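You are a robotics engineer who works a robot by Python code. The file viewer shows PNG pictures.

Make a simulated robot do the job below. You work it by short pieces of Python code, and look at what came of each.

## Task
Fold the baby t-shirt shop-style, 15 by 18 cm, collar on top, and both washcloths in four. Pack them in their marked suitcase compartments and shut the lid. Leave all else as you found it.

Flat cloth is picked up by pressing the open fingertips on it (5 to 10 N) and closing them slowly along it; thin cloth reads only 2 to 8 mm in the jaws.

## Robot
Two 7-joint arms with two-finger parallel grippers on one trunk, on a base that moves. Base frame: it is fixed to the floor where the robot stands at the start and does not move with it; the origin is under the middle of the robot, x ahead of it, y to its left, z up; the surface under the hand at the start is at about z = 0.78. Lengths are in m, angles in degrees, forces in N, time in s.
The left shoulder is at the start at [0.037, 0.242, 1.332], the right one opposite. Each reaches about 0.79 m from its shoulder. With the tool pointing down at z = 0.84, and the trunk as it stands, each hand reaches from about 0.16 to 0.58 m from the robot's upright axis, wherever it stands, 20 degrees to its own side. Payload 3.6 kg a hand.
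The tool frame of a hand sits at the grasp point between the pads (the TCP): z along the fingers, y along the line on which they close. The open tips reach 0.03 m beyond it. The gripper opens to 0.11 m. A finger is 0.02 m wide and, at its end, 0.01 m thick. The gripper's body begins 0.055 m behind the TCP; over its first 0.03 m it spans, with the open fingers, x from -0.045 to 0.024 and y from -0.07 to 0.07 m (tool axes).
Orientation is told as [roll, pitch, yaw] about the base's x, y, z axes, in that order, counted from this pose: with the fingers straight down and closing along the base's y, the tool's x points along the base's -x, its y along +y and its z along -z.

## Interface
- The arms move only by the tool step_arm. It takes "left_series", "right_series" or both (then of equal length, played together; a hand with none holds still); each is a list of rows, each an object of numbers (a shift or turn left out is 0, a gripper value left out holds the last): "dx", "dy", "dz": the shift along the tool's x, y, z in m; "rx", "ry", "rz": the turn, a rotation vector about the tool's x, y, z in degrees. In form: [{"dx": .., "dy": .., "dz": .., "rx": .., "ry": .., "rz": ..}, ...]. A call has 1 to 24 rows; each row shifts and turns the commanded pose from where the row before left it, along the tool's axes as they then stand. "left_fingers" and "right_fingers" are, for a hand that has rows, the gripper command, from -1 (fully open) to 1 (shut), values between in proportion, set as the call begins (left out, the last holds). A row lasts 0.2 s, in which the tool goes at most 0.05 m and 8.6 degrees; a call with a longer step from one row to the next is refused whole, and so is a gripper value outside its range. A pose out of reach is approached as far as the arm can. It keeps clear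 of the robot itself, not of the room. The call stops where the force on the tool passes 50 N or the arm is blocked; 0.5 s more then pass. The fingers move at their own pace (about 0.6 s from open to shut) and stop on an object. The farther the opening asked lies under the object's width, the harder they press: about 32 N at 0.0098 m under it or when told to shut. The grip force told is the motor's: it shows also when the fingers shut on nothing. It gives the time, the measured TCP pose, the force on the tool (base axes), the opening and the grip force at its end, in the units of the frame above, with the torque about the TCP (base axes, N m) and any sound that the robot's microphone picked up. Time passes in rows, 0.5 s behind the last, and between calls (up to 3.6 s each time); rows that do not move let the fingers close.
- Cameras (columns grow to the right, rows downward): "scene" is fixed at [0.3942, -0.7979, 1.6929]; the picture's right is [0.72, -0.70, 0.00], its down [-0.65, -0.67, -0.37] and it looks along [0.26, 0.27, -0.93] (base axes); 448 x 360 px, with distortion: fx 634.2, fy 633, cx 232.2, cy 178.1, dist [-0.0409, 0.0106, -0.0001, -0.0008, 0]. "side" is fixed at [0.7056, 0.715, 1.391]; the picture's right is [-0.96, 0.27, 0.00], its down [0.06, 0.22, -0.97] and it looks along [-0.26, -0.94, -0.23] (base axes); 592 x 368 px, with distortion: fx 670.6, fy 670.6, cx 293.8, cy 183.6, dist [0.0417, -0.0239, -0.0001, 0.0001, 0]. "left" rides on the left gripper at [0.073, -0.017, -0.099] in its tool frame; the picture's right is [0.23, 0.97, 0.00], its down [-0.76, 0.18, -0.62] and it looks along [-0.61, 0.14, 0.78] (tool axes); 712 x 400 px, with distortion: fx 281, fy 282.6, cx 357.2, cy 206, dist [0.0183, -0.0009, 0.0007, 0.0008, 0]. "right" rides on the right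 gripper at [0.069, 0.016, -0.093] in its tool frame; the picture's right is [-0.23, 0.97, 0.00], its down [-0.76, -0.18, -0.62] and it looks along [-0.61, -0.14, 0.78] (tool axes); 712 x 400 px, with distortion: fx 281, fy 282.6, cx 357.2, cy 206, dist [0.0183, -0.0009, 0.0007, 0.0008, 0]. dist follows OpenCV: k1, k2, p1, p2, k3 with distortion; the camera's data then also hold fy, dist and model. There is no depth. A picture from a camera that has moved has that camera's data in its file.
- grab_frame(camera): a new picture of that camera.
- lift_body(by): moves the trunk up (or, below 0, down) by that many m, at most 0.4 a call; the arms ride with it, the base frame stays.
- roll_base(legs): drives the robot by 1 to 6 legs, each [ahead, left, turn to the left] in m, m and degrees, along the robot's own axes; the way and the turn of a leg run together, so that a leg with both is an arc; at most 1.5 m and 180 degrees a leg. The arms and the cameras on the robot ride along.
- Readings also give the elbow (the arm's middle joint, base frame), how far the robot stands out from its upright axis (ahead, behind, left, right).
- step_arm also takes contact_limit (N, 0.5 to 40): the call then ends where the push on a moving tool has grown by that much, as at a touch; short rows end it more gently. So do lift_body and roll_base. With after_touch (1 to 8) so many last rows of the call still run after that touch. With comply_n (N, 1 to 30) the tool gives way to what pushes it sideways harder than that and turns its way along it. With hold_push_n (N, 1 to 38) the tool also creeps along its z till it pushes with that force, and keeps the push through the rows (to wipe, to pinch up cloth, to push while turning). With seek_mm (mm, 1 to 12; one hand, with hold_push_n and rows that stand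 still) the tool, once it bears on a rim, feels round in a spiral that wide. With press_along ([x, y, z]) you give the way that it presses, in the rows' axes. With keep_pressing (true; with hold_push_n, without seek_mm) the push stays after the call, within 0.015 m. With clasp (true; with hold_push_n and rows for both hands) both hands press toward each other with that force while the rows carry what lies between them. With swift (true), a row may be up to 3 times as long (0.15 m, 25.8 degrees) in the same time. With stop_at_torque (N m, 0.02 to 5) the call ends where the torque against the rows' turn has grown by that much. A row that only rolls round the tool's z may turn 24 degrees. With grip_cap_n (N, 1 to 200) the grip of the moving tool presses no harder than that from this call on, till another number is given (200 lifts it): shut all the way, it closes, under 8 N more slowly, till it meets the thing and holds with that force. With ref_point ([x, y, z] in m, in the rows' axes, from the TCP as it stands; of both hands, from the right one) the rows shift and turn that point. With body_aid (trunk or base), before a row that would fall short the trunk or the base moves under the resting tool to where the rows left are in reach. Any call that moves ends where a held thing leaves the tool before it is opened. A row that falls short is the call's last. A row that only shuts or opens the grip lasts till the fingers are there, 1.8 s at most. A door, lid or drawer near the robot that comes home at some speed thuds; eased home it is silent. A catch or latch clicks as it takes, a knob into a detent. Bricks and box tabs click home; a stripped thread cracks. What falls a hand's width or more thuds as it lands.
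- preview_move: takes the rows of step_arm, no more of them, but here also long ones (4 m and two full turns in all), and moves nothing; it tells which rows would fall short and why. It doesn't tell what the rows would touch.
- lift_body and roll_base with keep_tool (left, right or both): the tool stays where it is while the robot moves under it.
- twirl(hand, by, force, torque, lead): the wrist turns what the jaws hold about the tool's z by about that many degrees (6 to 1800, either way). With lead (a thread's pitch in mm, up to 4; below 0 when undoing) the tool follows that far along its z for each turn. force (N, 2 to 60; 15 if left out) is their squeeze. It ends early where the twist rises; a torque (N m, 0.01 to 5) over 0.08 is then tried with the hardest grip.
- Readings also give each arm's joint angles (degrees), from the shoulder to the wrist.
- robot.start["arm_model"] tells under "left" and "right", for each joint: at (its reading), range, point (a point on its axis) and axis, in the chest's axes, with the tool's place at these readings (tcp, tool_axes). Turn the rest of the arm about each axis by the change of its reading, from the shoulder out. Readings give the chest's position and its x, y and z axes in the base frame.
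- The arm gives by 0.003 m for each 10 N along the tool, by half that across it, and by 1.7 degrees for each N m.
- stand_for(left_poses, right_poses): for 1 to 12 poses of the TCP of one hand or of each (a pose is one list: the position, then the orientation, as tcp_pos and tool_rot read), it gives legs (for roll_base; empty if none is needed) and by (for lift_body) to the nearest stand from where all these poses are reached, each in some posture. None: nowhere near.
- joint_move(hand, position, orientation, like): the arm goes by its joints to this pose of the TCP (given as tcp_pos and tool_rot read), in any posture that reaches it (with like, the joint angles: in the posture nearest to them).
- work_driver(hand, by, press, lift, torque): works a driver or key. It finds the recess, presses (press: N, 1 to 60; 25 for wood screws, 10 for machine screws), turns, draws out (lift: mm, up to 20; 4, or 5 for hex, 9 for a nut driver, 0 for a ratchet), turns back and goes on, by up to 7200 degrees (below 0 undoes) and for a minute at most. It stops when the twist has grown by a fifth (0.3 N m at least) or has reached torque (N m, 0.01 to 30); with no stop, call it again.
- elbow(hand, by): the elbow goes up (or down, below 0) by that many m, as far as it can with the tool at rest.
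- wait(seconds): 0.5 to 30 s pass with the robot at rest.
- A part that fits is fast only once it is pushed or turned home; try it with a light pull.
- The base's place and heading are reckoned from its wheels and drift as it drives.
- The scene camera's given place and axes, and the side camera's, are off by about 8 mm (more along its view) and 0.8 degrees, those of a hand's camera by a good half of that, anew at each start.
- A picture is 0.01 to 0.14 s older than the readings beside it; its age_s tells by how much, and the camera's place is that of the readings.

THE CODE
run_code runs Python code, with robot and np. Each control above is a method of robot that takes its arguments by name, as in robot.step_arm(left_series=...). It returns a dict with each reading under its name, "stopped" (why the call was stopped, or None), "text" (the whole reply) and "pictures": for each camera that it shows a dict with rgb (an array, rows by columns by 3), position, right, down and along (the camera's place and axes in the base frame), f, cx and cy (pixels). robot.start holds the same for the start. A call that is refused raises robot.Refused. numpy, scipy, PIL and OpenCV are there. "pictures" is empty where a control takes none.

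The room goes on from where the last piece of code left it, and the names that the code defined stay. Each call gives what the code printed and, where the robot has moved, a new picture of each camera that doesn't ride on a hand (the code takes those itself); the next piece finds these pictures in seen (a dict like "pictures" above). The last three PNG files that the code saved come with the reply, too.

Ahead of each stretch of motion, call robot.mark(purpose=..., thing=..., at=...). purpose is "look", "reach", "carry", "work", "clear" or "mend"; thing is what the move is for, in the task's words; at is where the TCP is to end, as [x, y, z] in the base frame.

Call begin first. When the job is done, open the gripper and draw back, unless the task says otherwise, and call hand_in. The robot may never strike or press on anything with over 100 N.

Request:
begin()

```text
The code runs in /workdir/runs/start0.
time_s: 0.0
left_tcp_pos: [0.347, -0.0445, 1.1522]
left_tool_rot: [-0.3, -0.2, 0.2]
left_contact_force: [0.0, 0.0, 0.0]
left_moment: [0.0, 0.0, 0.0]
left_grip_width: 0.11
left_gripper_force: 0.1
left_joint angles: [94.4, 6.2, -89.7, 102.9, 126.6, -109.1, 132.0]
left_elbow: [0.3509, 0.2458, 1.341]
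right_tcp_pos: [0.3852, -0.4217, 1.088]
right_tool_rot: [0.1, -0.1, 0.4]
right_contact_force: [0.0, 0.0, 0.0]
right_moment: [0.0, 0.0, 0.0]
right_grip_width: 0.11
right_gripper_force: 0.1
right_joint angles: [57.2, -17.7, 59.4, 109.4, 52.3, 155.7, 37.2]
right_elbow: [0.294, -0.171, 1.167]
trunk travel left (down, up): [-0.446, 0.317]
robot x, y, heading: [0.0028, 0.0011, -0.1]
stands out: [0.44, 0.3, 0.31, 0.49]
chest position: [0.018, -0.0001, 1.3329]
chest axes: [[0.9988, 0.0, -0.0489], [0.0, 1.0, 0.0001], [0.0489, -0.0001, 0.9988]]
at 0 s; pictures: scene, side
```

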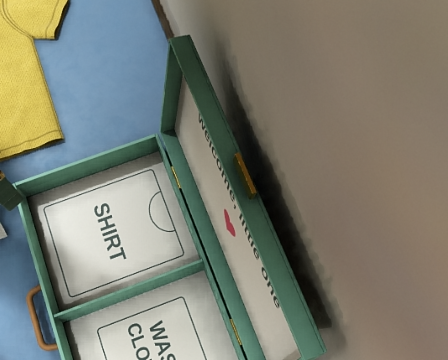

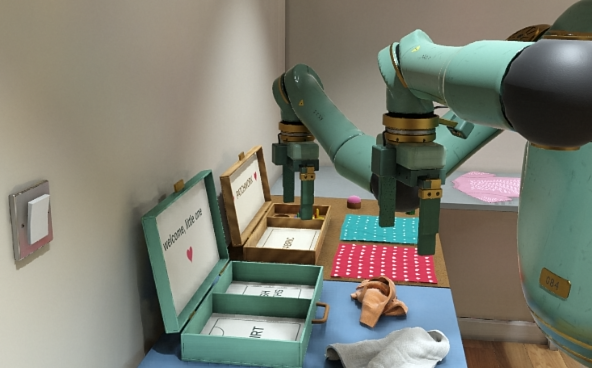

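```python
from PIL import Image
import cv2, json
print(robot.start.keys())
print(robot.start['arm_model'])
def save(p,name,s=1):
    im=Image.fromarray(np.asarray(p['rgb']).astype('uint8'))
    if s!=1: im=im.resize((int(im.width*s),int(im.height*s)),Image.LANCZOS)
    im.save(name)
P={}
for c in ['left','right','scene','side']:
    r=robot.grab_frame(camera=c)
    P[c]=r['pictures'][c]
    print(c,{k:v for k,v in P[c].items() if k!='rgb'})
save(P['left'],'l.png',2);save(P['right'],'r.png',2);save(P['side'],'s.png',2.5)
```

```text
dict_keys(['stopped', 'text', 'time_s', 'left_tcp_pos', 'left_tool_rot', 'left_contact_force', 'left_moment', 'left_grip_width', 'left_gripper_force', 'left_joint angles', 'left_elbow', 'right_tcp_pos', 'right_tool_rot', 'right_contact_force', 'right_moment', 'right_grip_width', 'right_gripper_force', 'right_joint angles', 'right_elbow', 'trunk travel left (down, up)', 'robot x, y, heading', 'stands out', 'chest position', 'chest axes', 'pictures', 'arm_model'])
{'left': {'at': [94.43, 6.16, -89.75, 102.89, 126.55, -109.12, 132.0], 'range': [[-66.0, 170.0], [-23.0, 147.0], [-147.0, 147.0], [2.0, 144.0], [-164.0, 164.0], [-164.0, 164.0], [-172.0, 172.0]], 'point': [[0.0194, 0.1738, 0.0002], [0.0194, 0.2418, 0.0002], [0.1122, 0.2519, 0.0074], [0.3318, 0.2463, 0.0247], [0.3498, 0.1514, 0.0265], [0.3269, -0.0431, 0.0256], [0.3298, -0.0434, -0.0293]], 'axis': [[0.0, -1.0, 0.0001], [-0.0777, 0.0001, 0.997], [-0.9912, -0.1073, -0.0772], [0.0782, -0.0045, -0.9969], [0.1171, 0.9931, 0.0047], [-0.6704, 0.5805, 0.4621], [-0.0525, 0.006, 0.9986]], 'slides': [False, False, False, False, False, False, False], 'tcp': [0.3369, -0.0442, -0.1641], 'tool_axes': [[-0.9986, -0.003, -0.0525], [-0.0027, 1.0, -0.0061], [0.0525, -0.006, -0.9986]]}, 'right': {'at': [57.2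, -17.7, 59.38, 109.42, 52.32, 155.68, 37.24], 'range': [[-66.0, 170.0], [-23.0, 147.0], [-147.0, 147.0], [2.0, 144.0], [-164.0, 164.0], [-164.0, 164.0], [-172.0, 172.0]], 'point': [[0.0194, -0.1735, 0.0003], [0.0194, -0.2416, 0.0003], [0.0944, -0.2131, -0.048], [0.2838, -0.1706, -0.1523], [0.3291, -0.2508, -0.1229], [0.3685, -0.422, -0.0364], [0.3713, -0.4219, -0.0913]], 'axis': [[0.0, -1.0, 0.0001], [-0.5413, -0.0001, -0.8408], [0.801, 0.304, -0.5157], [-0.3355, -0.4854, -0.8074], [0.2011, -0.8742, 0.4419], [0.5537, -0.6845, -0.4742], [0.0507, 0.0022, -0.9987]], 'slides': [False, False, False, False, False, False, False], 'tcp': [0.3782, -0.4216, -0.2261], 'tool_axes': [[-0.9987, -0.0072, -0.0507], [-0.0073, 1.0, 0.0019], [0.0507, 0.0022, -0.9987]]}}
left {'position': array([ 0.2733, -0.0619,  1.251 ]), 'right': array([-0.231 ,  0.973 , -0.0062]), 'down': array([0.7594, 0.1843, 0.6239]), 'along': array([ 0.6081,  0.1395, -0.7815]), 'f': 281.0, 'cx': 357.2, 'cy': 206.0, 'fy': 282.6, 'dist': array([ 0.0183, -0.0009,  0.0007,  0.0008,  0.    ]), 'model': 'radial', 'age_s': 0.022}
right {'position': array([ 0.3165, -0.4059,  1.1802]), 'right': array([0.2192, 0.9757, 0.0028]), 'down': array([ 0.7626, -0.1731,  0.6232]), 'along': array([ 0.6085, -0.1345, -0.7821]), 'f': 281.0, 'cx': 357.2, 'cy': 206.0, 'fy': 282.6, 'dist': array([ 0.0183, -0.0009,  0.0007,  0.0008,  0.    ]), 'model': 'radial', 'age_s': 0.029}
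scene {'position': array([ 0.3942, -0.7979,  1.6929]), 'right': array([ 0.7166, -0.6974,  0.    ]), 'down': array([-0.6478, -0.6656, -0.3705]), 'along': array([ 0.2584,  0.2655, -0.9288]), 'f': 634.2, 'cx': 232.2, 'cy': 178.1, 'fy': 633.0, 'dist': array([-0.0409,  0.0106, -0.0001, -0.0008,  0.    ]), 'model': 'radial', 'age_s': 0.037}
side {'position': array([0.7056, 0.715 , 1.391 ]), 'right': array([-0.9633,  0.2683,  0.    ]), 'down': array([ 0.062 ,  0.2228, -0.9729]), 'along': array([-0.261 , -0.9372, -0.2313]), 'f': 670.6, 'cx': 293.8, 'cy': 183.6, 'fy': 670.6, 'dist': array([ 0.0417, -0.0239, -0.0001,  0.0001,  0.    ]), 'model': 'radial', 'age_s': 0.04}
at 0 s; pictures: l.png, r.png, s.png
```

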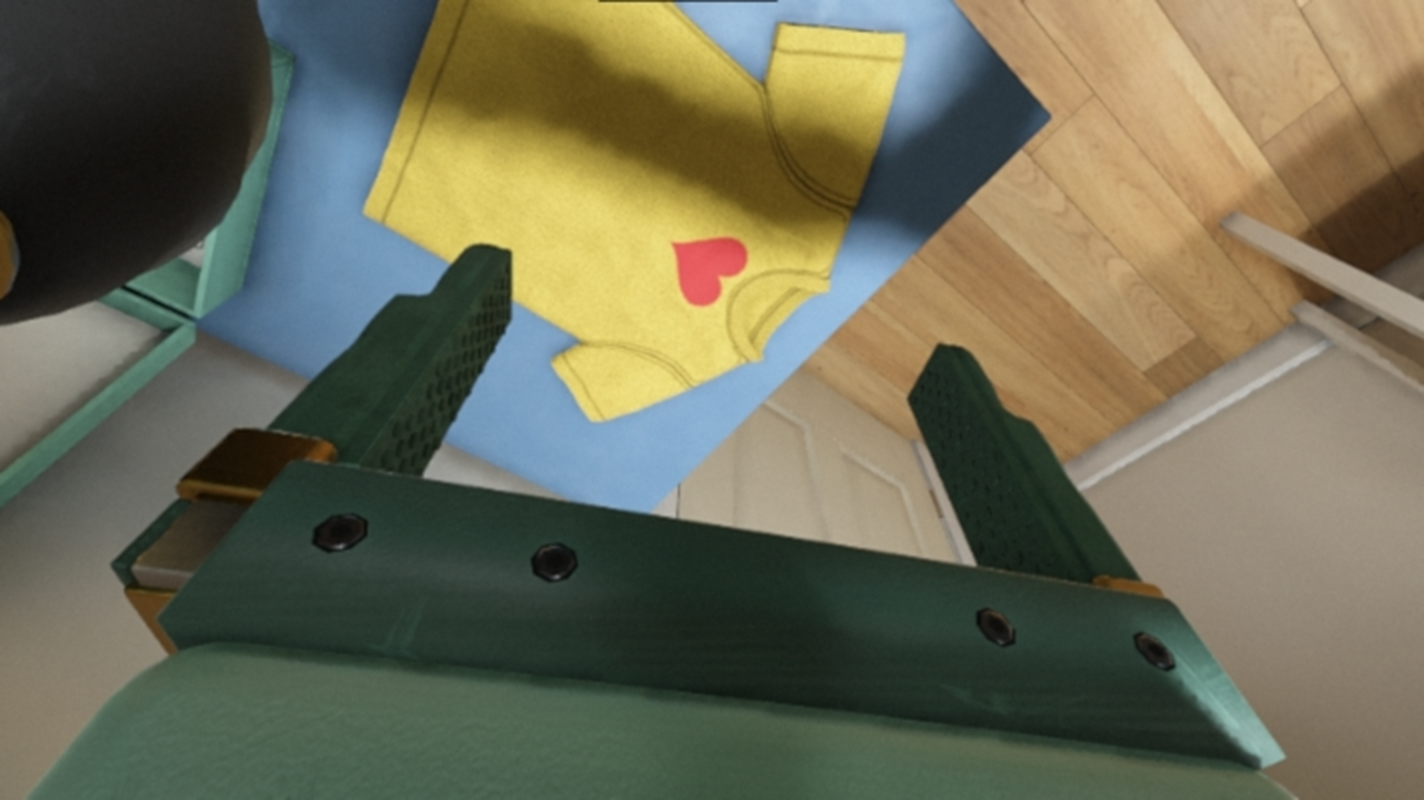

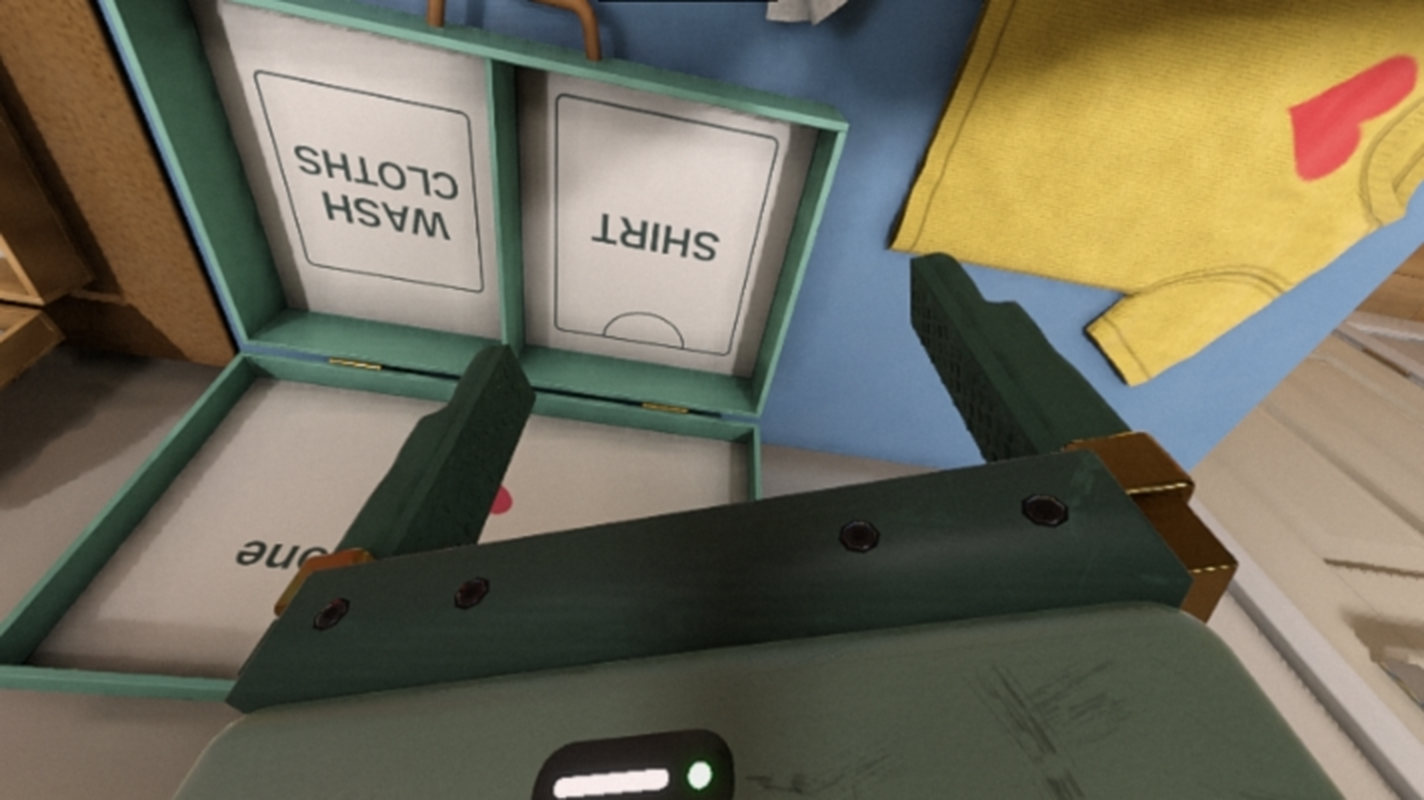

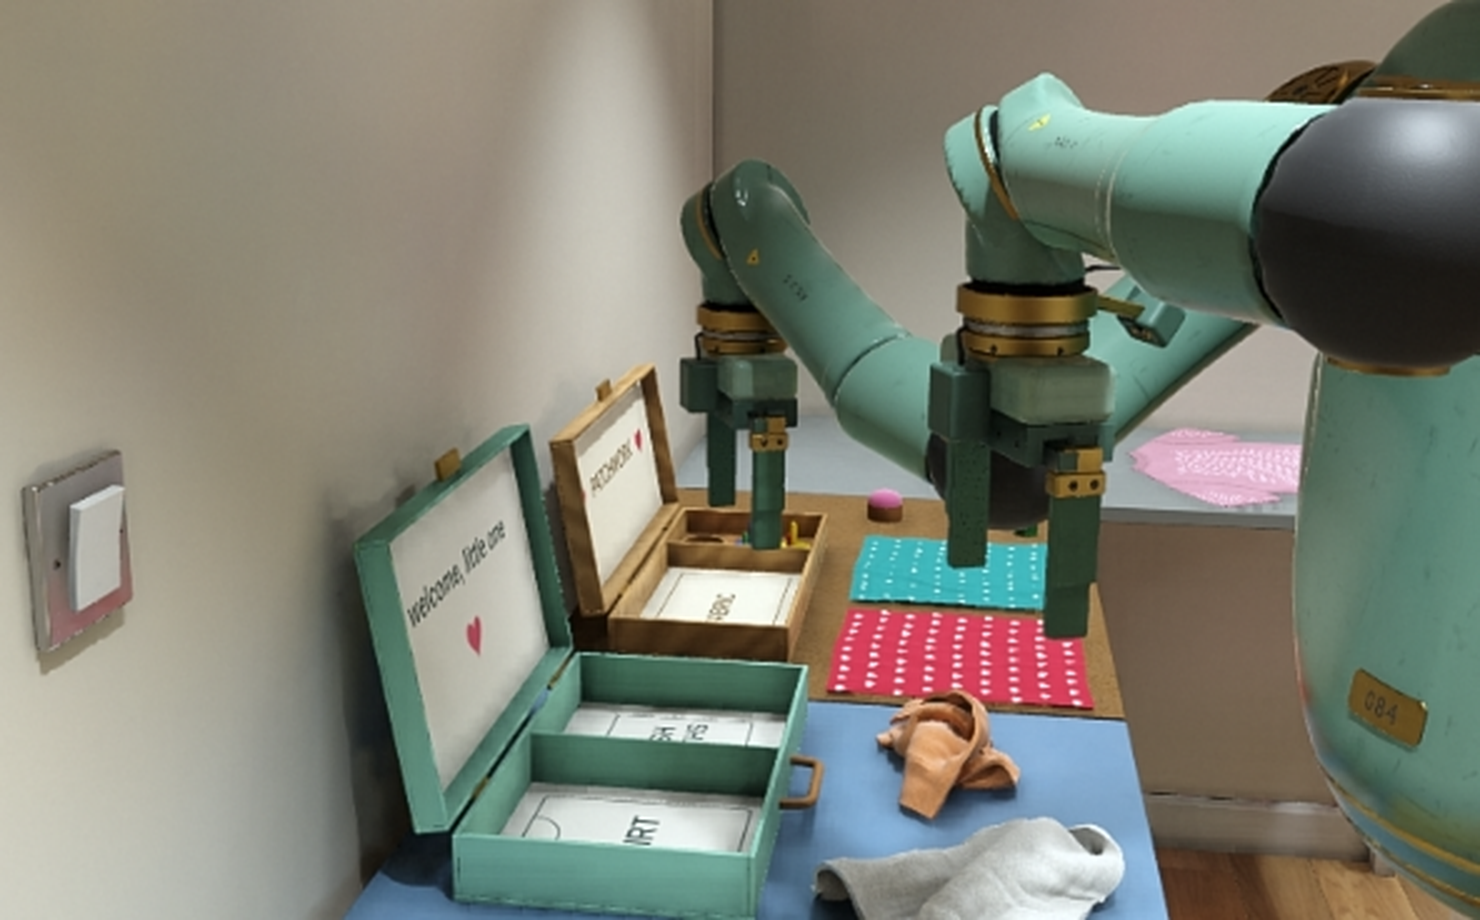

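```python
from scipy.spatial.transform import Rotation as Rot
def KD(p):
    return np.array([[p['f'],0,p['cx']],[0,p.get('fy',p['f']),p['cy']],[0,0,1.]]), np.array(p.get('dist',np.zeros(5)),float)
def Rc(p):
    M=np.array([p['right'],p['down'],p['along']],float)
    U,_,V=np.linalg.svd(M); return U@V
def ray(p,u,v):
    K,D=KD(p)
    x=cv2.undistortPoints(np.array([[[u,v]]],float),K,D)[0,0]
    d=Rc(p).T@np.array([x[0],x[1],1.]); return np.array(p['position'],float),d/np.linalg.norm(d)
def onz(p,u,v,z=0.78):
    o,d=ray(p,u,v); return o+d*(z-o[2])/d[2]
def proj(p,X):
    X=np.atleast_2d(np.array(X,float)); K,D=KD(p)
    c=(X-p['position'])@Rc(p).T
    z=np.where(c[:,2]>1e-3,c[:,2],np.nan)
    x=c[:,0]/z;y=c[:,1]/z;r2=x*x+y*y
    k=1+D[0]*r2+D[1]*r2*r2+D[4]*r2**3
    xd=x*k+2*D[2]*x*y+D[3]*(r2+2*x*x); yd=y*k+D[2]*(r2+2*y*y)+2*D[3]*x*y
    out=np.stack([K[0,0]*xd+K[0,2],K[1,1]*yd+K[1,2]],1)
    out[r2>4]=np.nan
    return out
def tri(obs):
    A=np.zeros((3,3));b=np.zeros(3);rs=[]
    for p,u,v in obs:
        o,d=ray(p,u,v);M=np.eye(3)-np.outer(d,d);A+=M;b+=M@o;rs.append((o,M))
    X=np.linalg.solve(A,b)
    return X,[float(np.linalg.norm(M@(X-o))) for o,M in rs]
def ortho(p,xr=(0.1,0.85),yr=(-0.8,0.5),z=0.78,res=0.001,grid=0.05,marks=None):
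    # picture: up = +x, left = +y
    xs=np.arange(xr[1],xr[0],-res); ys=np.arange(yr[1],yr[0],-res)
    X,Y=np.meshgrid(xs,ys,indexing='ij')
    uv=proj(p,np.stack([X.ravel(),Y.ravel(),np.full(X.size,z)],1))
    uv=np.nan_to_num(uv,nan=-100).astype('float32')
    im=cv2.remap(np.asarray(p['rgb']).astype('uint8'),uv[:,0].reshape(X.shape),uv[:,1].reshape(X.shape),cv2.INTER_CUBIC)
    im=np.ascontiguousarray(im)
    if grid:
        ov=im.copy()
        for gx in np.arange(np.ceil(xr[0]/grid)*grid,xr[1],grid):
            r=int(round((xr[1]-gx)/res)); cv2.line(ov,(0,r),(im.shape[1],r),(255,255,255),1)
        for gy in np.arange(np.ceil(yr[0]/grid)*grid,yr[1],grid):
            c=int(round((yr[1]-gy)/res)); cv2.line(ov,(c,0),(c,im.shape[0]),(255,255,255),1)
        im=cv2.addWeighted(ov,0.3,im,0.7,0)
        for gx in np.arange(np.ceil(xr[0]/grid)*grid,xr[1],grid):
            r=int(round((xr[1]-gx)/res)); cv2.putText(im,'%.2f'%gx,(2,r-2),0,0.4,(255,0,255),1)
        for gy in np.arange(np.ceil(yr[0]/grid)*grid,yr[1],grid):
            c=int(round((yr[1]-gy)/res)); cv2.putText(im,'%.2f'%gy,(c-16,12),0,0.4,(255,0,255),1)
    if marks is not None:
        for m in marks:
            cv2.circle(im,(int(round((yr[1]-m[1])/res)),int(round((xr[1]-m[0])/res))),3,(255,0,0),-1)
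    return im
def sv(im,name): Image.fromarray(im).save(name)
P0=dict(P)
sv(ortho(P['left']),'a.png');sv(ortho(P['right']),'b.png');sv(np.vstack([ortho(P['scene']),ortho(P['side'])]),'c.png')
```

```text
at 0 s; pictures: a.png, b.png, c.png
```

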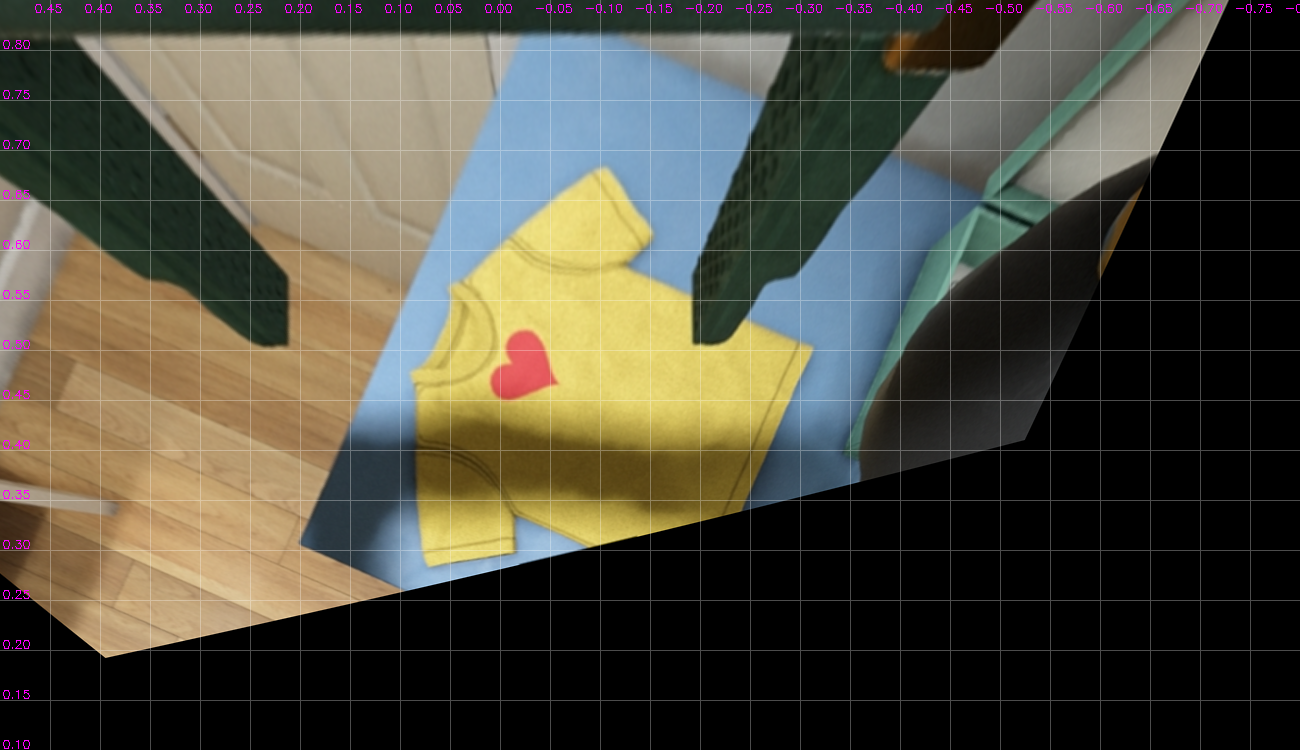

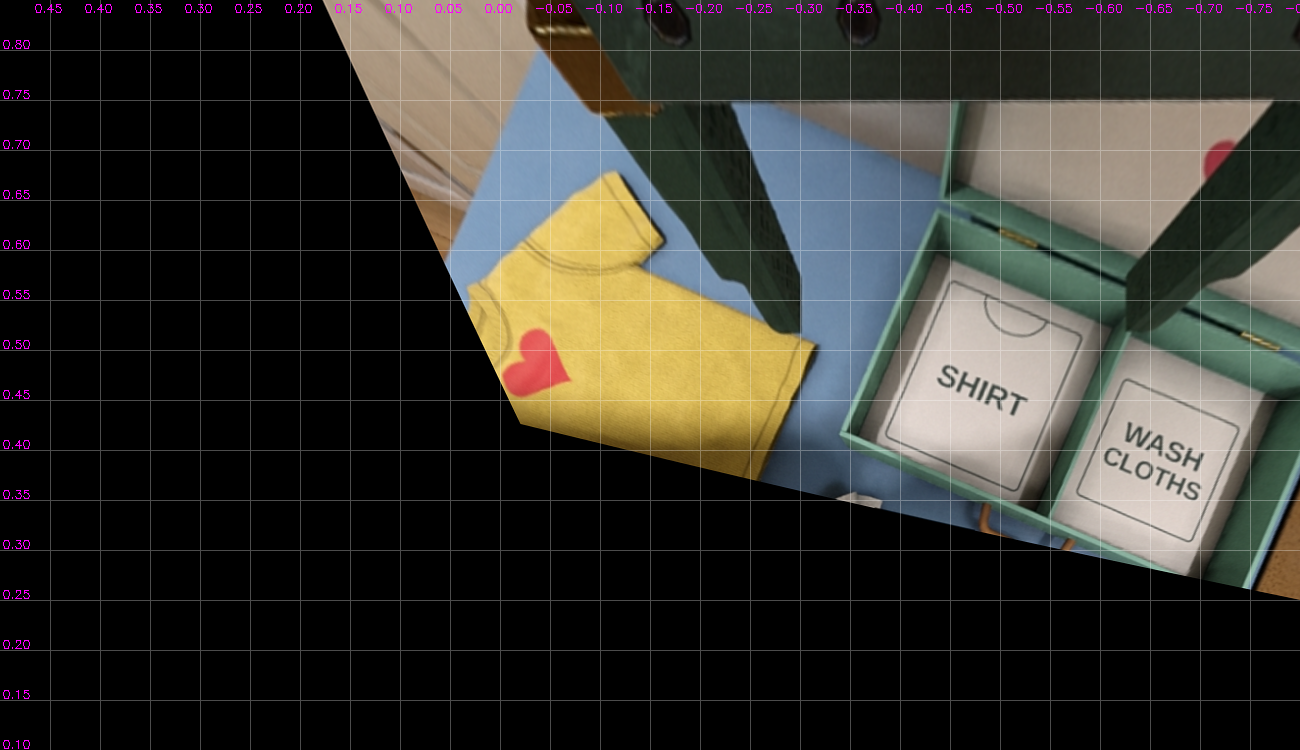

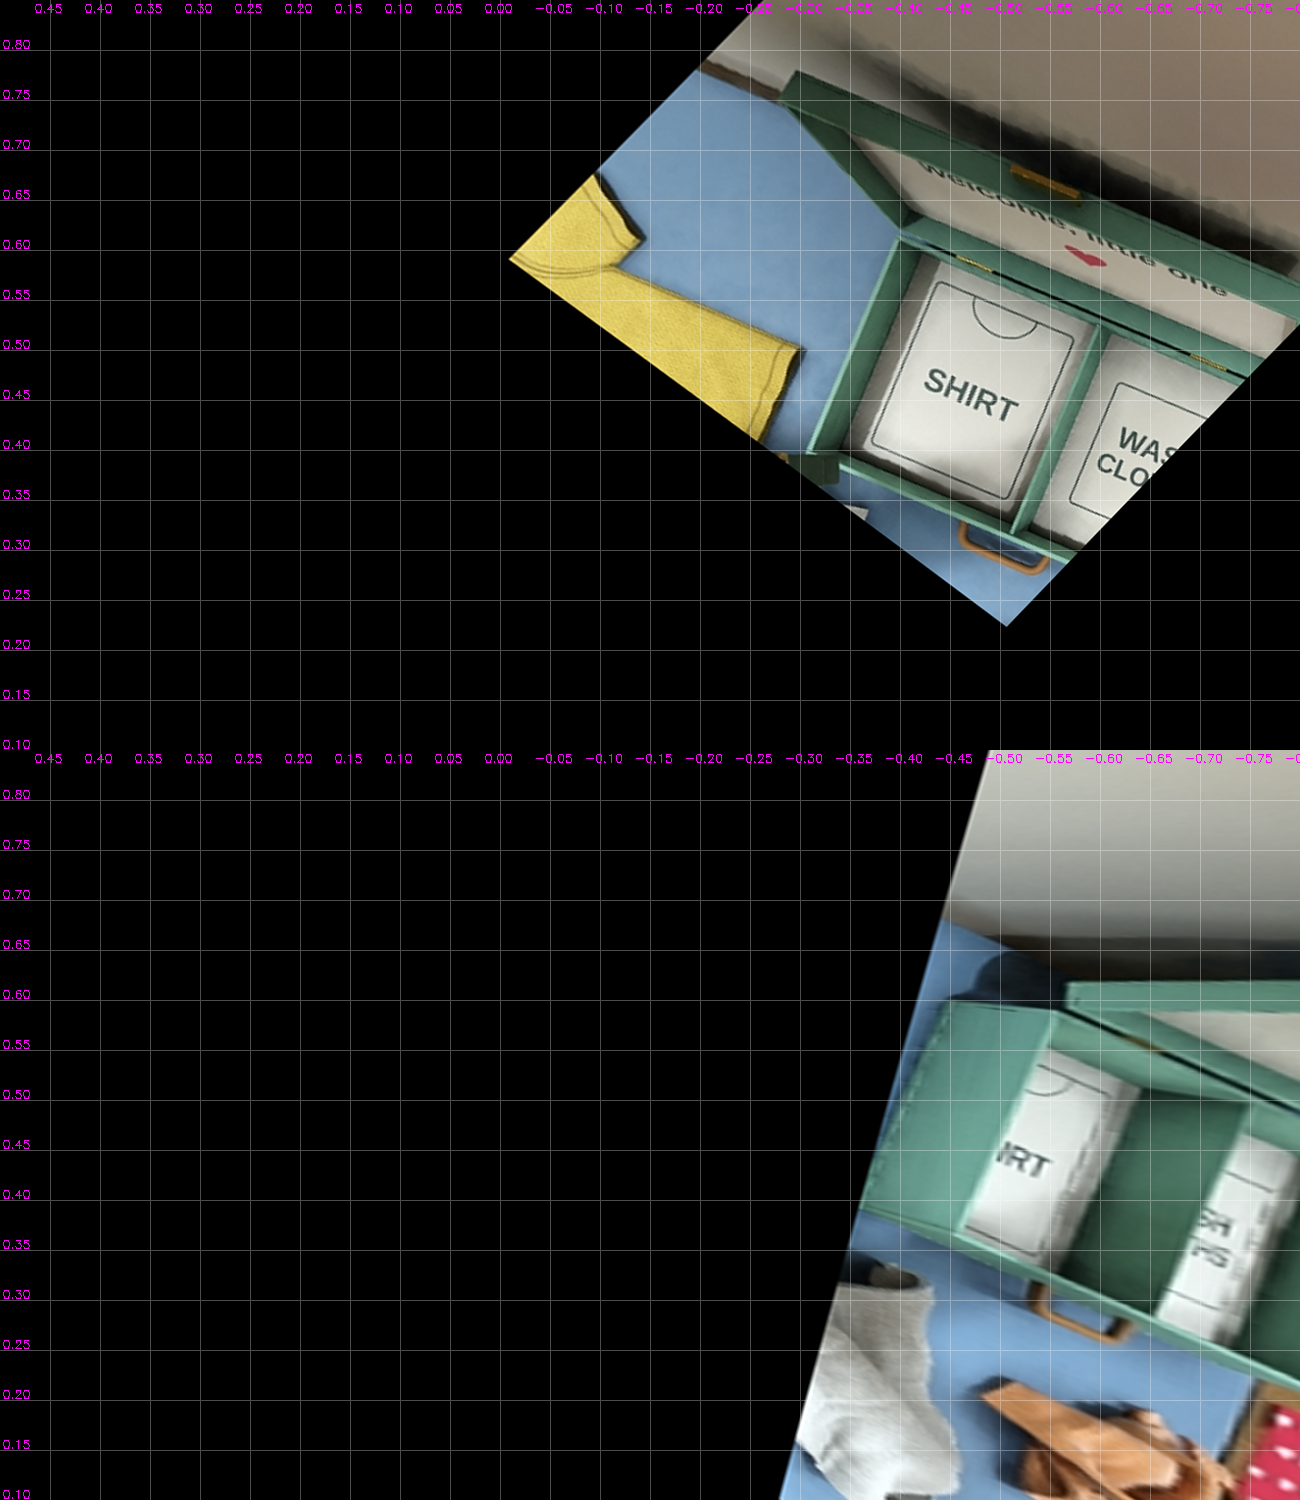

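```python
pl,pr,ps,pd=P0['left'],P0['right'],P0['scene'],P0['side']
# table corner and edges from left cam
c=onz(pl,1049/2,116/2); e1=onz(pl,955/2,0); e2=onz(pl,655/2,510/2)
print(c,e1,e2,np.degrees(np.arctan2(*(e2-c)[[1,0]])),np.degrees(np.arctan2(*(e1-c)[[1,0]])))
# triangulate shared features
print('hem far corner',tri([(pl,364/2,213/2),(pr,891/2,246/2),(ps,63,139)]))
print('armpit far',tri([(pl,581/2,342/2),(pr,1127/2,293/2),(ps,34,39)]))
print('sleeve far lo',tri([(pl,552/2,361/2),(pr,1087/2,328/2),(ps,58,39)]))
print('heart tip',tri([(pl,672/2,243/2),(pr,1290/2,109/2)]))
print('sleeve far up',tri([(pl,597/2,421/2),(pr,1131/2,385/2)]))
save(ps,'sc.png',3)
```

```text
[0.3066701  0.19997216 0.78      ] [0.25922479 0.09754437 0.78      ] [ 0.80825168 -0.0138733   0.78      ] -23.090603446167172 -114.85391958282764
hem far corner (array([ 0.50090682, -0.30983218,  0.78728353]), [0.002276446887243518, 0.005673233294770646, 0.004420864955001677])
armpit far (array([ 0.58563117, -0.1264616 ,  0.7796281 ]), [0.0018437990947506116, 0.009385564589994361, 0.007957103594269299])
sleeve far lo (array([ 0.61431905, -0.15236226,  0.77852167]), [0.0018482065577804796, 0.007358669350255918, 0.006044964296503698])
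heart tip (array([ 0.47534467, -0.05631404,  0.76475412]), [0.0015168622191464838, 0.0015168622191465142])
sleeve far up (array([ 0.69732441, -0.10049592,  0.76089673]), [0.0009752785915345513, 0.0009752785915345196])
at 0 s; pictures: sc.png
```

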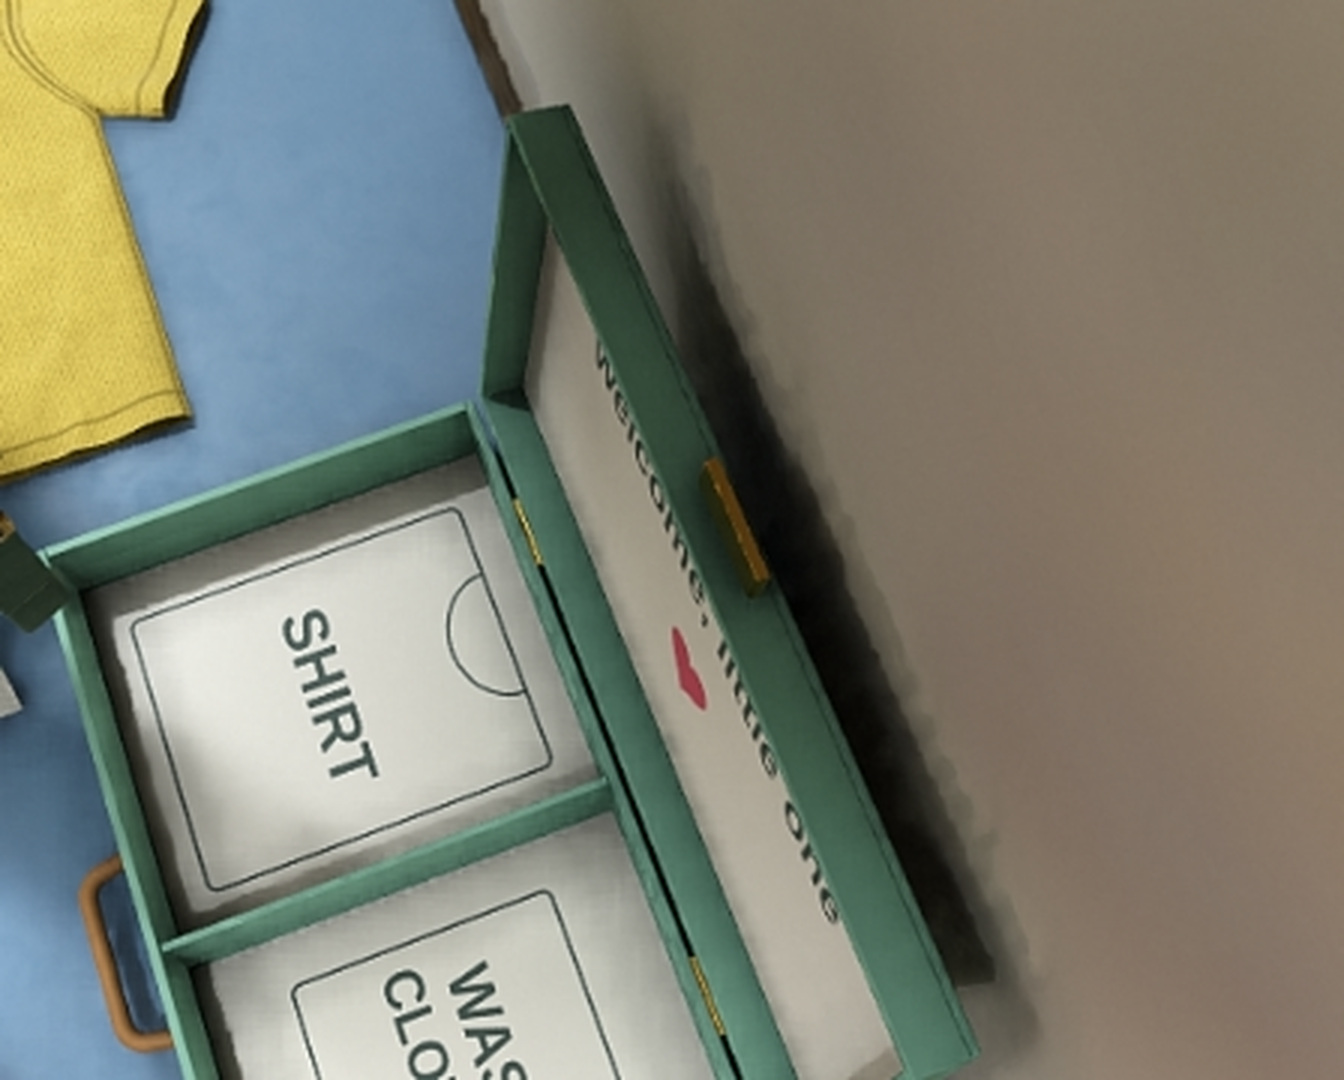

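```python
TH=np.radians(-23.2)
RT=np.array([[np.cos(TH),-np.sin(TH),0],[np.sin(TH),np.cos(TH),0],[0,0,1.]])
def T2B(q): return np.array(q,float)@RT.T
def B2T(q): return np.array(q,float)@RT
def orthoT(p,ur=(0.15,0.85),vr=(-0.75,0.4),z=0.78,res=0.001,grid=0.05,marks=None,lines=None):
    q=dict(p)
    for k in ['position','right','down','along']: q[k]=B2T(p[k])
    im=ortho(q,ur,vr,z,res,grid,marks)
    if lines is not None:
        for L in lines:
            pts=np.array([[(vr[1]-m[1])/res,(ur[1]-m[0])/res] for m in L]).round().astype('int32')
            cv2.polylines(im,[pts],False,(255,0,0),1)
    return im
def pt(p,u,v,z=0.78): return B2T(onz(p,u,v,z)).round(4)
sv(orthoT(pl),'a.png');sv(orthoT(pr),'b.png');sv(np.vstack([orthoT(ps),orthoT(pd)]),'c.png')
```

```text
at 0 s; pictures: a.png, b.png, c.png
```

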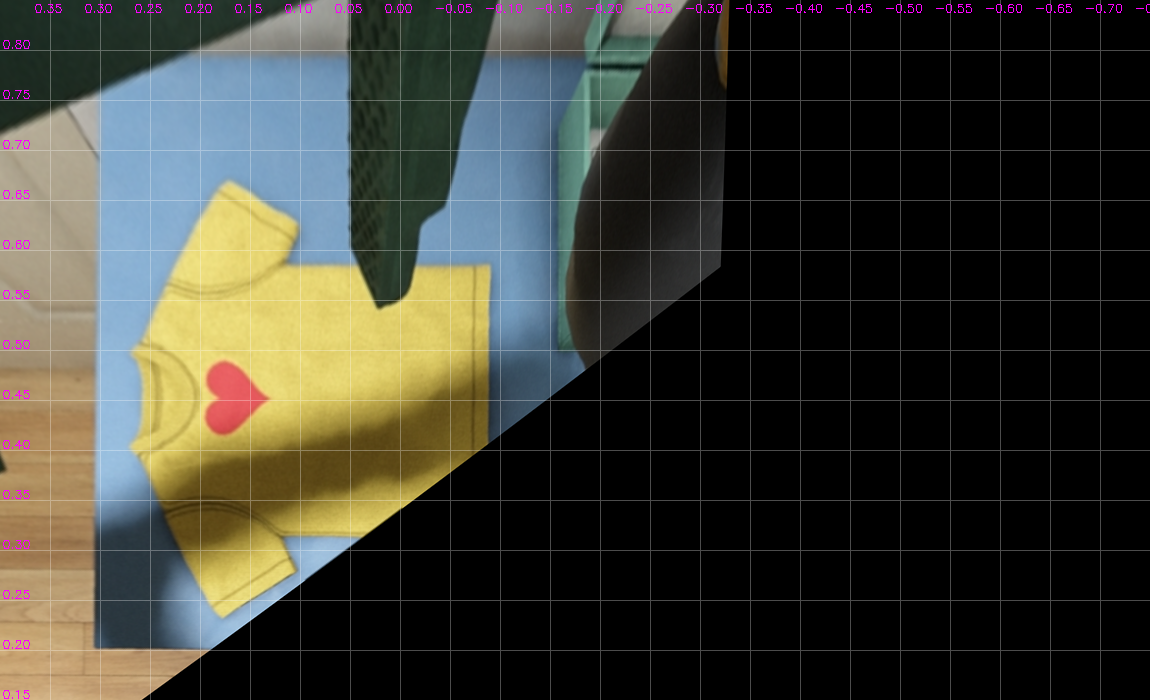

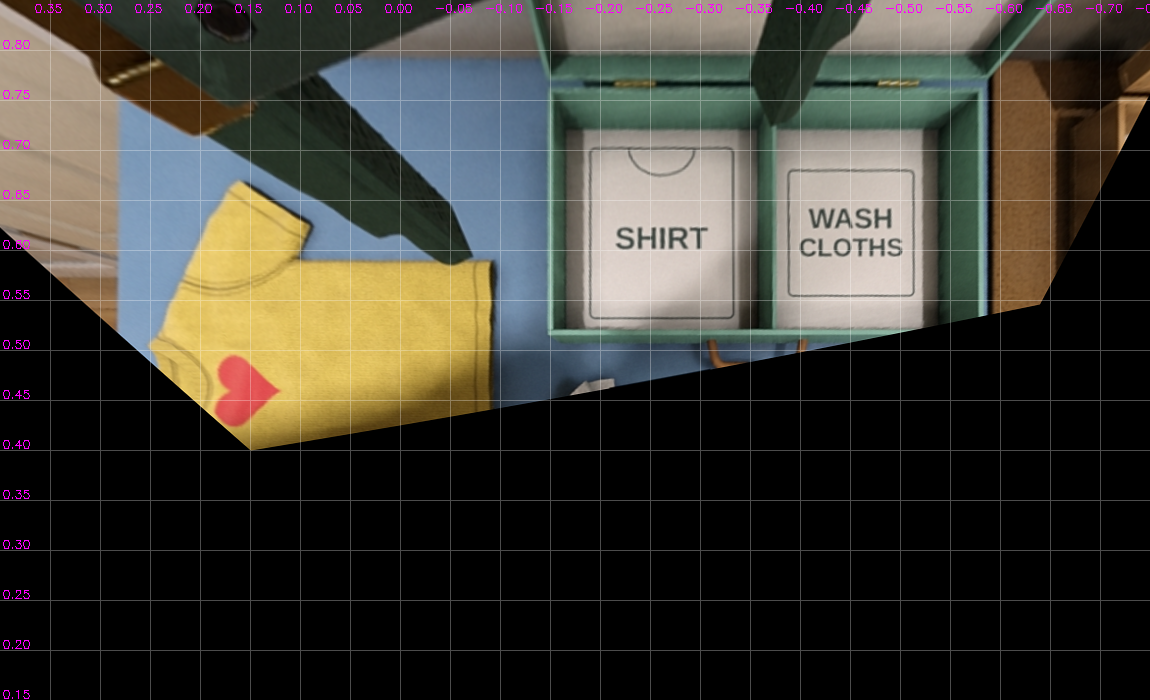

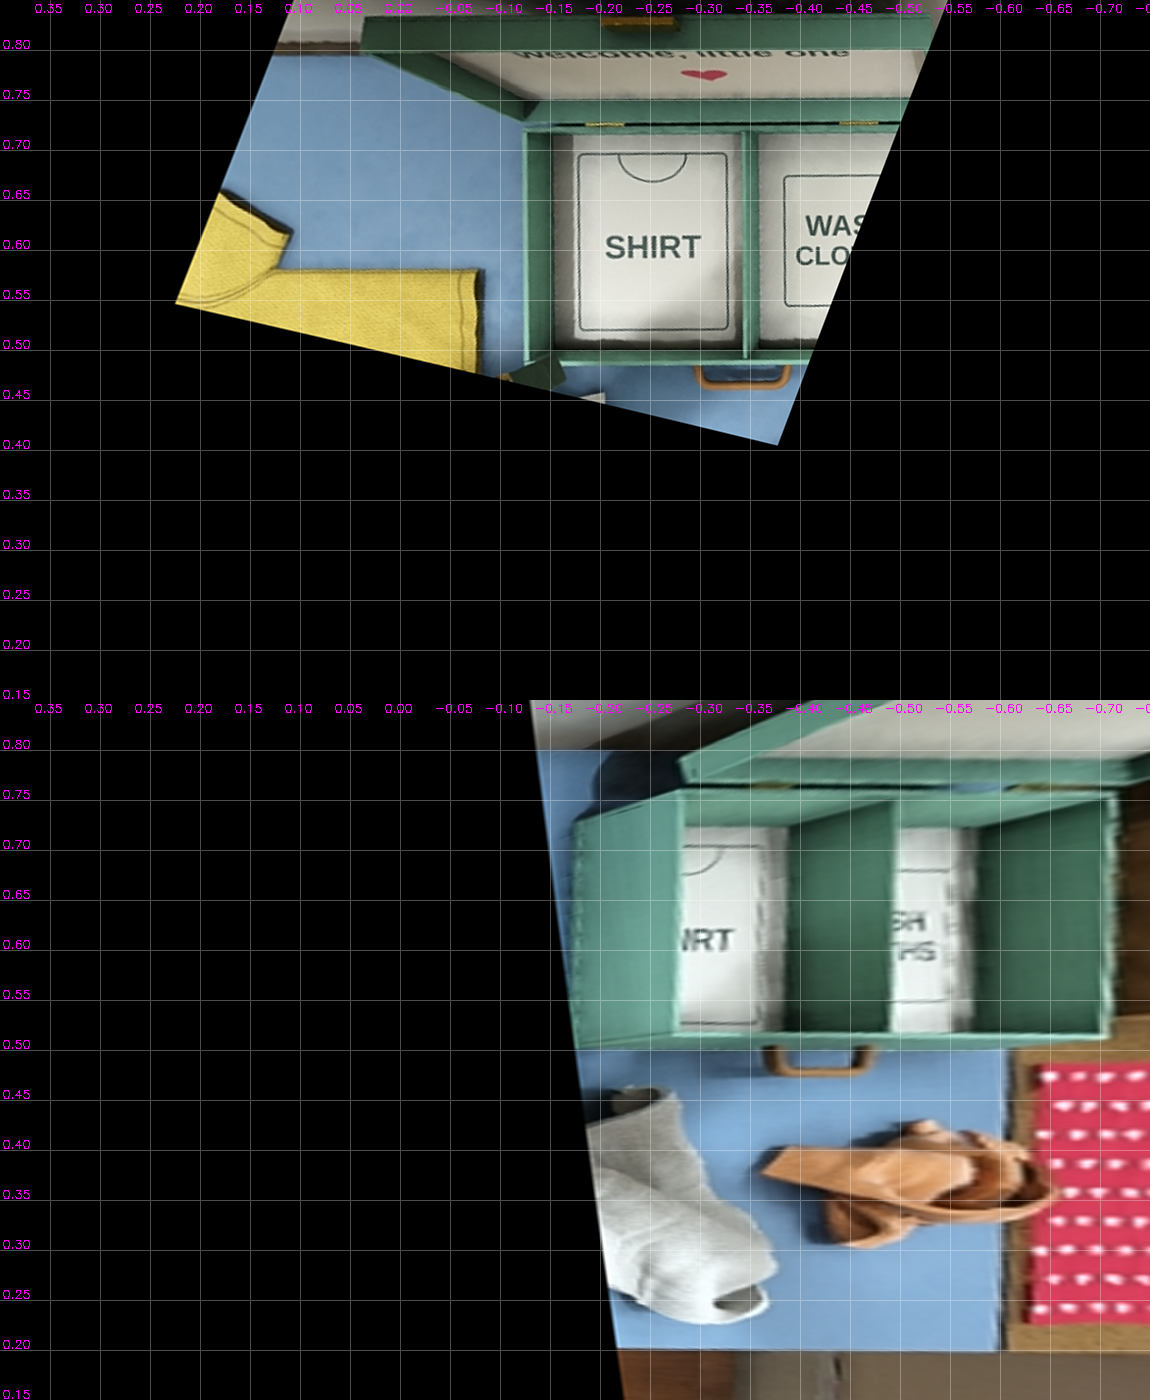

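```python
import time
R0=np.diag([-1.,1,-1])
def rpy2R(o): return Rot.from_euler('xyz',o,degrees=True).as_matrix()@R0
def R2rpy(R): return Rot.from_matrix(R@R0.T).as_euler('xyz',degrees=True)
def RofT(yaw=0,tilt=0,tdir=0):
    # tool orientation in table frame: yaw about z; then fingers leaned by tilt toward direction tdir (deg, table frame)
    ax=np.array([np.sin(np.radians(tdir)),-np.cos(np.radians(tdir)),0])
    return RT@Rot.from_rotvec(ax*np.radians(tilt)).as_matrix()@Rot.from_euler('z',yaw,degrees=True).as_matrix()@R0
def pose(q,yaw=0,tilt=0,tdir=0): return list(T2B(q).round(4))+list(R2rpy(RofT(yaw,tilt,tdir)).round(2))
print(B2T(RofT(0,20,0)[:,2]))
for nm,L,Rr in [('far side',[pose([0.58,0.22,0.81])],[pose([0.58,-0.06,0.81])]),
   ('far sleeve',[pose([0.66,0.15,0.81])],[pose([0.58,-0.06,0.81])]),
   ('collar',[pose([0.35,0.24,0.81])],[pose([0.55,0.24,0.81])]),
   ('hem',[pose([0.56,-0.07,0.81])],[pose([0.34,-0.07,0.81])]),
   ('case far',[pose([0.69,-0.2,0.82])],[pose([0.69,-0.32,0.82])]),
   ('case far tilt',[pose([0.69,-0.2,0.82],0,25)],[pose([0.69,-0.32,0.82],0,25)]),
   ]:
    try:
        r=robot.stand_for(left_poses=L,right_poses=Rr); print(nm,r['text'])
    except Exception as e: print(nm,e)
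im=orthoT(pl,(0.2,0.7),(-0.12,0.32),res=0.0005);sv(im,'a.png')
```

```text
[ 3.42020143e-01 -1.46897704e-17 -9.39692621e-01]
far side legs: [[0.075, 0.0, 0.0], [0.0, 0.0, -15.0]]
by: -0.2
far sleeve legs: [[0.075, 0.0, 0.0], [0.0, 0.0, -30.0]]
by: -0.2
collar legs: [[0.0, 0.0, 15.0]]
by: -0.3
hem legs: [[0.0, -0.075, 0.0], [0.0, 0.0, -30.0]]
by: -0.2
case far legs: None
by: None
case far tilt legs: [[0.075, -0.075, 0.0], [0.0, 0.0, -30.0]]
by: -0.2
at 0 s; pictures: scene, side, a.png
```

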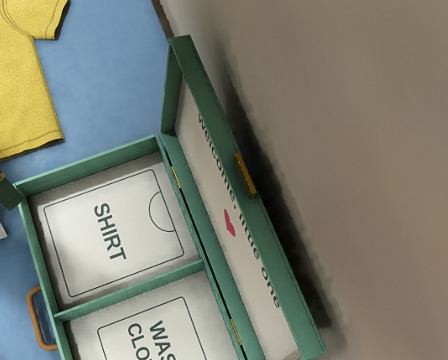

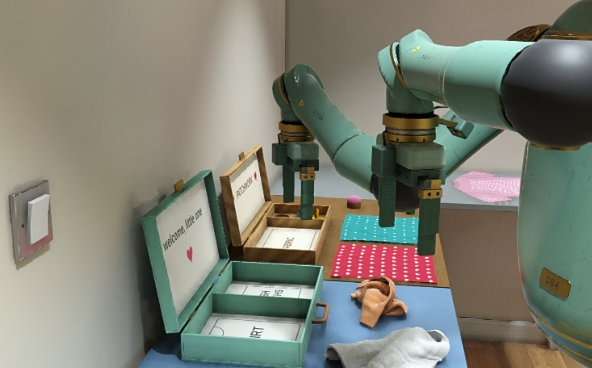

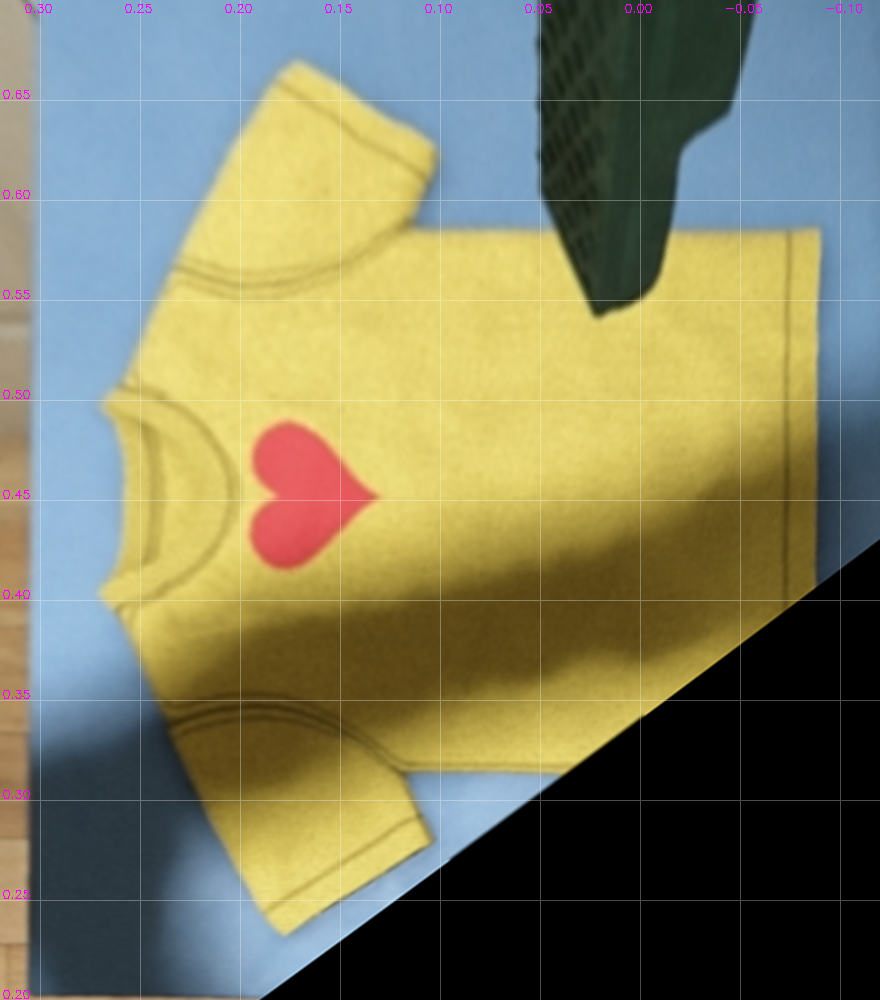

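```python
from scipy.optimize import least_squares
AM=robot.start['arm_model']
def rv(ax,a):
    ax=np.asarray(ax,float);ax=ax/np.linalg.norm(ax);K=np.array([[0,-ax[2],ax[1]],[ax[2],0,-ax[0]],[-ax[1],ax[0],0]])
    return np.eye(3)+np.sin(a)*K+(1-np.cos(a))*K@K
def fk(h,q,pts=False):
    m=AM[h];R=np.eye(3);t=np.zeros(3);ps_=[];axs=[]
    for i in range(7):
        p=np.array(m['point'][i]);ps_.append(R@p+t);axs.append(R@np.array(m['axis'][i]))
        Ri=rv(m['axis'][i],np.radians(q[i]-m['at'][i]))
        t=t+R@(p-Ri@p);R=R@Ri
    P_=R@np.array(m['tcp'])+t;Rt=R@np.array(m['tool_axes']).T
    return (P_,Rt,np.array(ps_),np.array(axs)) if pts else (P_,Rt)
def ik(h,Pc,Rc_,q0,w=0.02,iters=150,margin=3):
    rg=np.array(AM[h]['range']);lo=rg[:,0]+margin;hi=rg[:,1]-margin
    q=np.clip(np.array(q0,float),lo,hi)
    for it in range(iters):
        P_,Rt,ps_,axs=fk(h,q,True)
        e=np.r_[Pc-P_,0.2*Rot.from_matrix(Rc_@Rt.T).as_rotvec()]
        if np.linalg.norm(e)<2e-4:break
        J=np.vstack([np.cross(axs,P_-ps_).T,0.2*axs.T])
        free=np.ones(7)
        for k in range(3):
            Jf=J*free
            dq=Jf.T@np.linalg.solve(Jf@Jf.T+w**2*np.eye(6),e)
            bad=((q<=lo+1e-6)&(dq<0))|((q>=hi-1e-6)&(dq>0))
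            if not bad.any():break
            free[bad]=0
        s=min(1,0.25/max(1e-9,np.abs(dq).max()))
        q=np.clip(q+np.degrees(dq*s),lo,hi)
    return q,float(np.linalg.norm(e))
def chest_at(u,v,head,z,pitch=2.8,fx=0.018):
    # head: heading in table frame (deg)
    Rh=RT@Rot.from_euler('z',head,degrees=True).as_matrix()
    return T2B([u,v,z])+Rh@np.array([fx,0,0]),Rh@Rot.from_euler('y',pitch,degrees=True).as_matrix()
def ikT(h,qT,R,ch,q0):
    c,Rch=ch
    return ik(h,Rch.T@(T2B(qT)-c),Rch.T@R,q0)
for h in ['left','right']:
    P_,Rt,ps_,axs=fk(h,AM[h]['at'],True)
    print(h,np.linalg.norm(ps_[3]-ps_[1]),np.linalg.norm(ps_[5]-ps_[3]),np.linalg.norm(P_-ps_[5]),np.degrees(np.arccos(axs[4]@axs[5])),np.degrees(np.arccos(axs[6]@axs[5])))
    print(fk(h,np.zeros(7),True)[2].round(3),fk(h,np.zeros(7))[0].round(3),fk(h,np.zeros(7))[1].round(2))
rng=np.random.default_rng(0)
def reach(h,qT,R,ch,n=6,q0=None):
    best=None
    rg=np.array(AM[h]['range'])
    for k in range(n):
        s=(AM[h]['at'] if q0 is None else q0) if k==0 else rng.uniform(rg[:,0]*0.7,rg[:,1]*0.7)
        q,e=ikT(h,qT,R,ch,s)
        if best is None or e<best[1]:best=(q,e)
        if e<1e-3:break
    return best
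for z in [1.33,1.23,1.13,1.05]:
    ch=chest_at(0,0,0,z)
    for tilt in [0,20,40]:
        out=[]
        for v in [0.24,0.1,-0.05]:
            u=0.45
            while reach('left',[u,v,0.81],RofT(0,tilt,0),ch,3)[1]<1e-3:u+=0.02
            out.append(round(u-0.02,2))
        print(z,tilt,out)
```

```text
left 0.31339154423819415 0.2894428786479294 0.18996657600746505 59.989243210740824 59.991262596057155
[[ 0.019  0.174  0.   ]
 [ 0.019  0.242  0.   ]
 [ 0.019  0.242 -0.093]
 [ 0.049  0.242 -0.312]
 [ 0.02   0.242 -0.404]
 [ 0.02   0.242 -0.6  ]
 [ 0.02   0.242 -0.655]] [ 0.02   0.242 -0.79 ] [[-1. -0.  0.]
 [-0.  1. -0.]
 [-0. -0. -1.]]
right 0.31342482352232404 0.2894975992991997 0.18994825611202645 59.98742956654224 59.990060365386334
[[ 0.019 -0.174  0.   ]
 [ 0.019 -0.242  0.   ]
 [ 0.019 -0.242 -0.093]
 [ 0.049 -0.242 -0.312]
 [ 0.02  -0.242 -0.404]
 [ 0.02  -0.242 -0.6  ]
 [ 0.02  -0.242 -0.655]] [ 0.02  -0.242 -0.79 ] [[-1. -0.  0.]
 [-0.  1. -0.]
 [-0.  0. -1.]]
1.33 0 [0.53, 0.51, 0.43]
1.33 20 [0.59, 0.57, 0.49]
1.33 40 [0.63, 0.61, 0.53]
1.23 0 [0.59, 0.57, 0.51]
1.23 20 [0.65, 0.63, 0.57]
1.23 40 [0.69, 0.67, 0.61]
1.13 0 [0.61, 0.61, 0.53]
1.13 20 [0.67, 0.67, 0.61]
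1.13 40 [0.73, 0.71, 0.65]
1.05 0 [0.63, 0.61, 0.55]
1.05 20 [0.69, 0.67, 0.61]
1.05 40 [0.75, 0.73, 0.67]
at 0 s; pictures: none, as the robot has not moved
```

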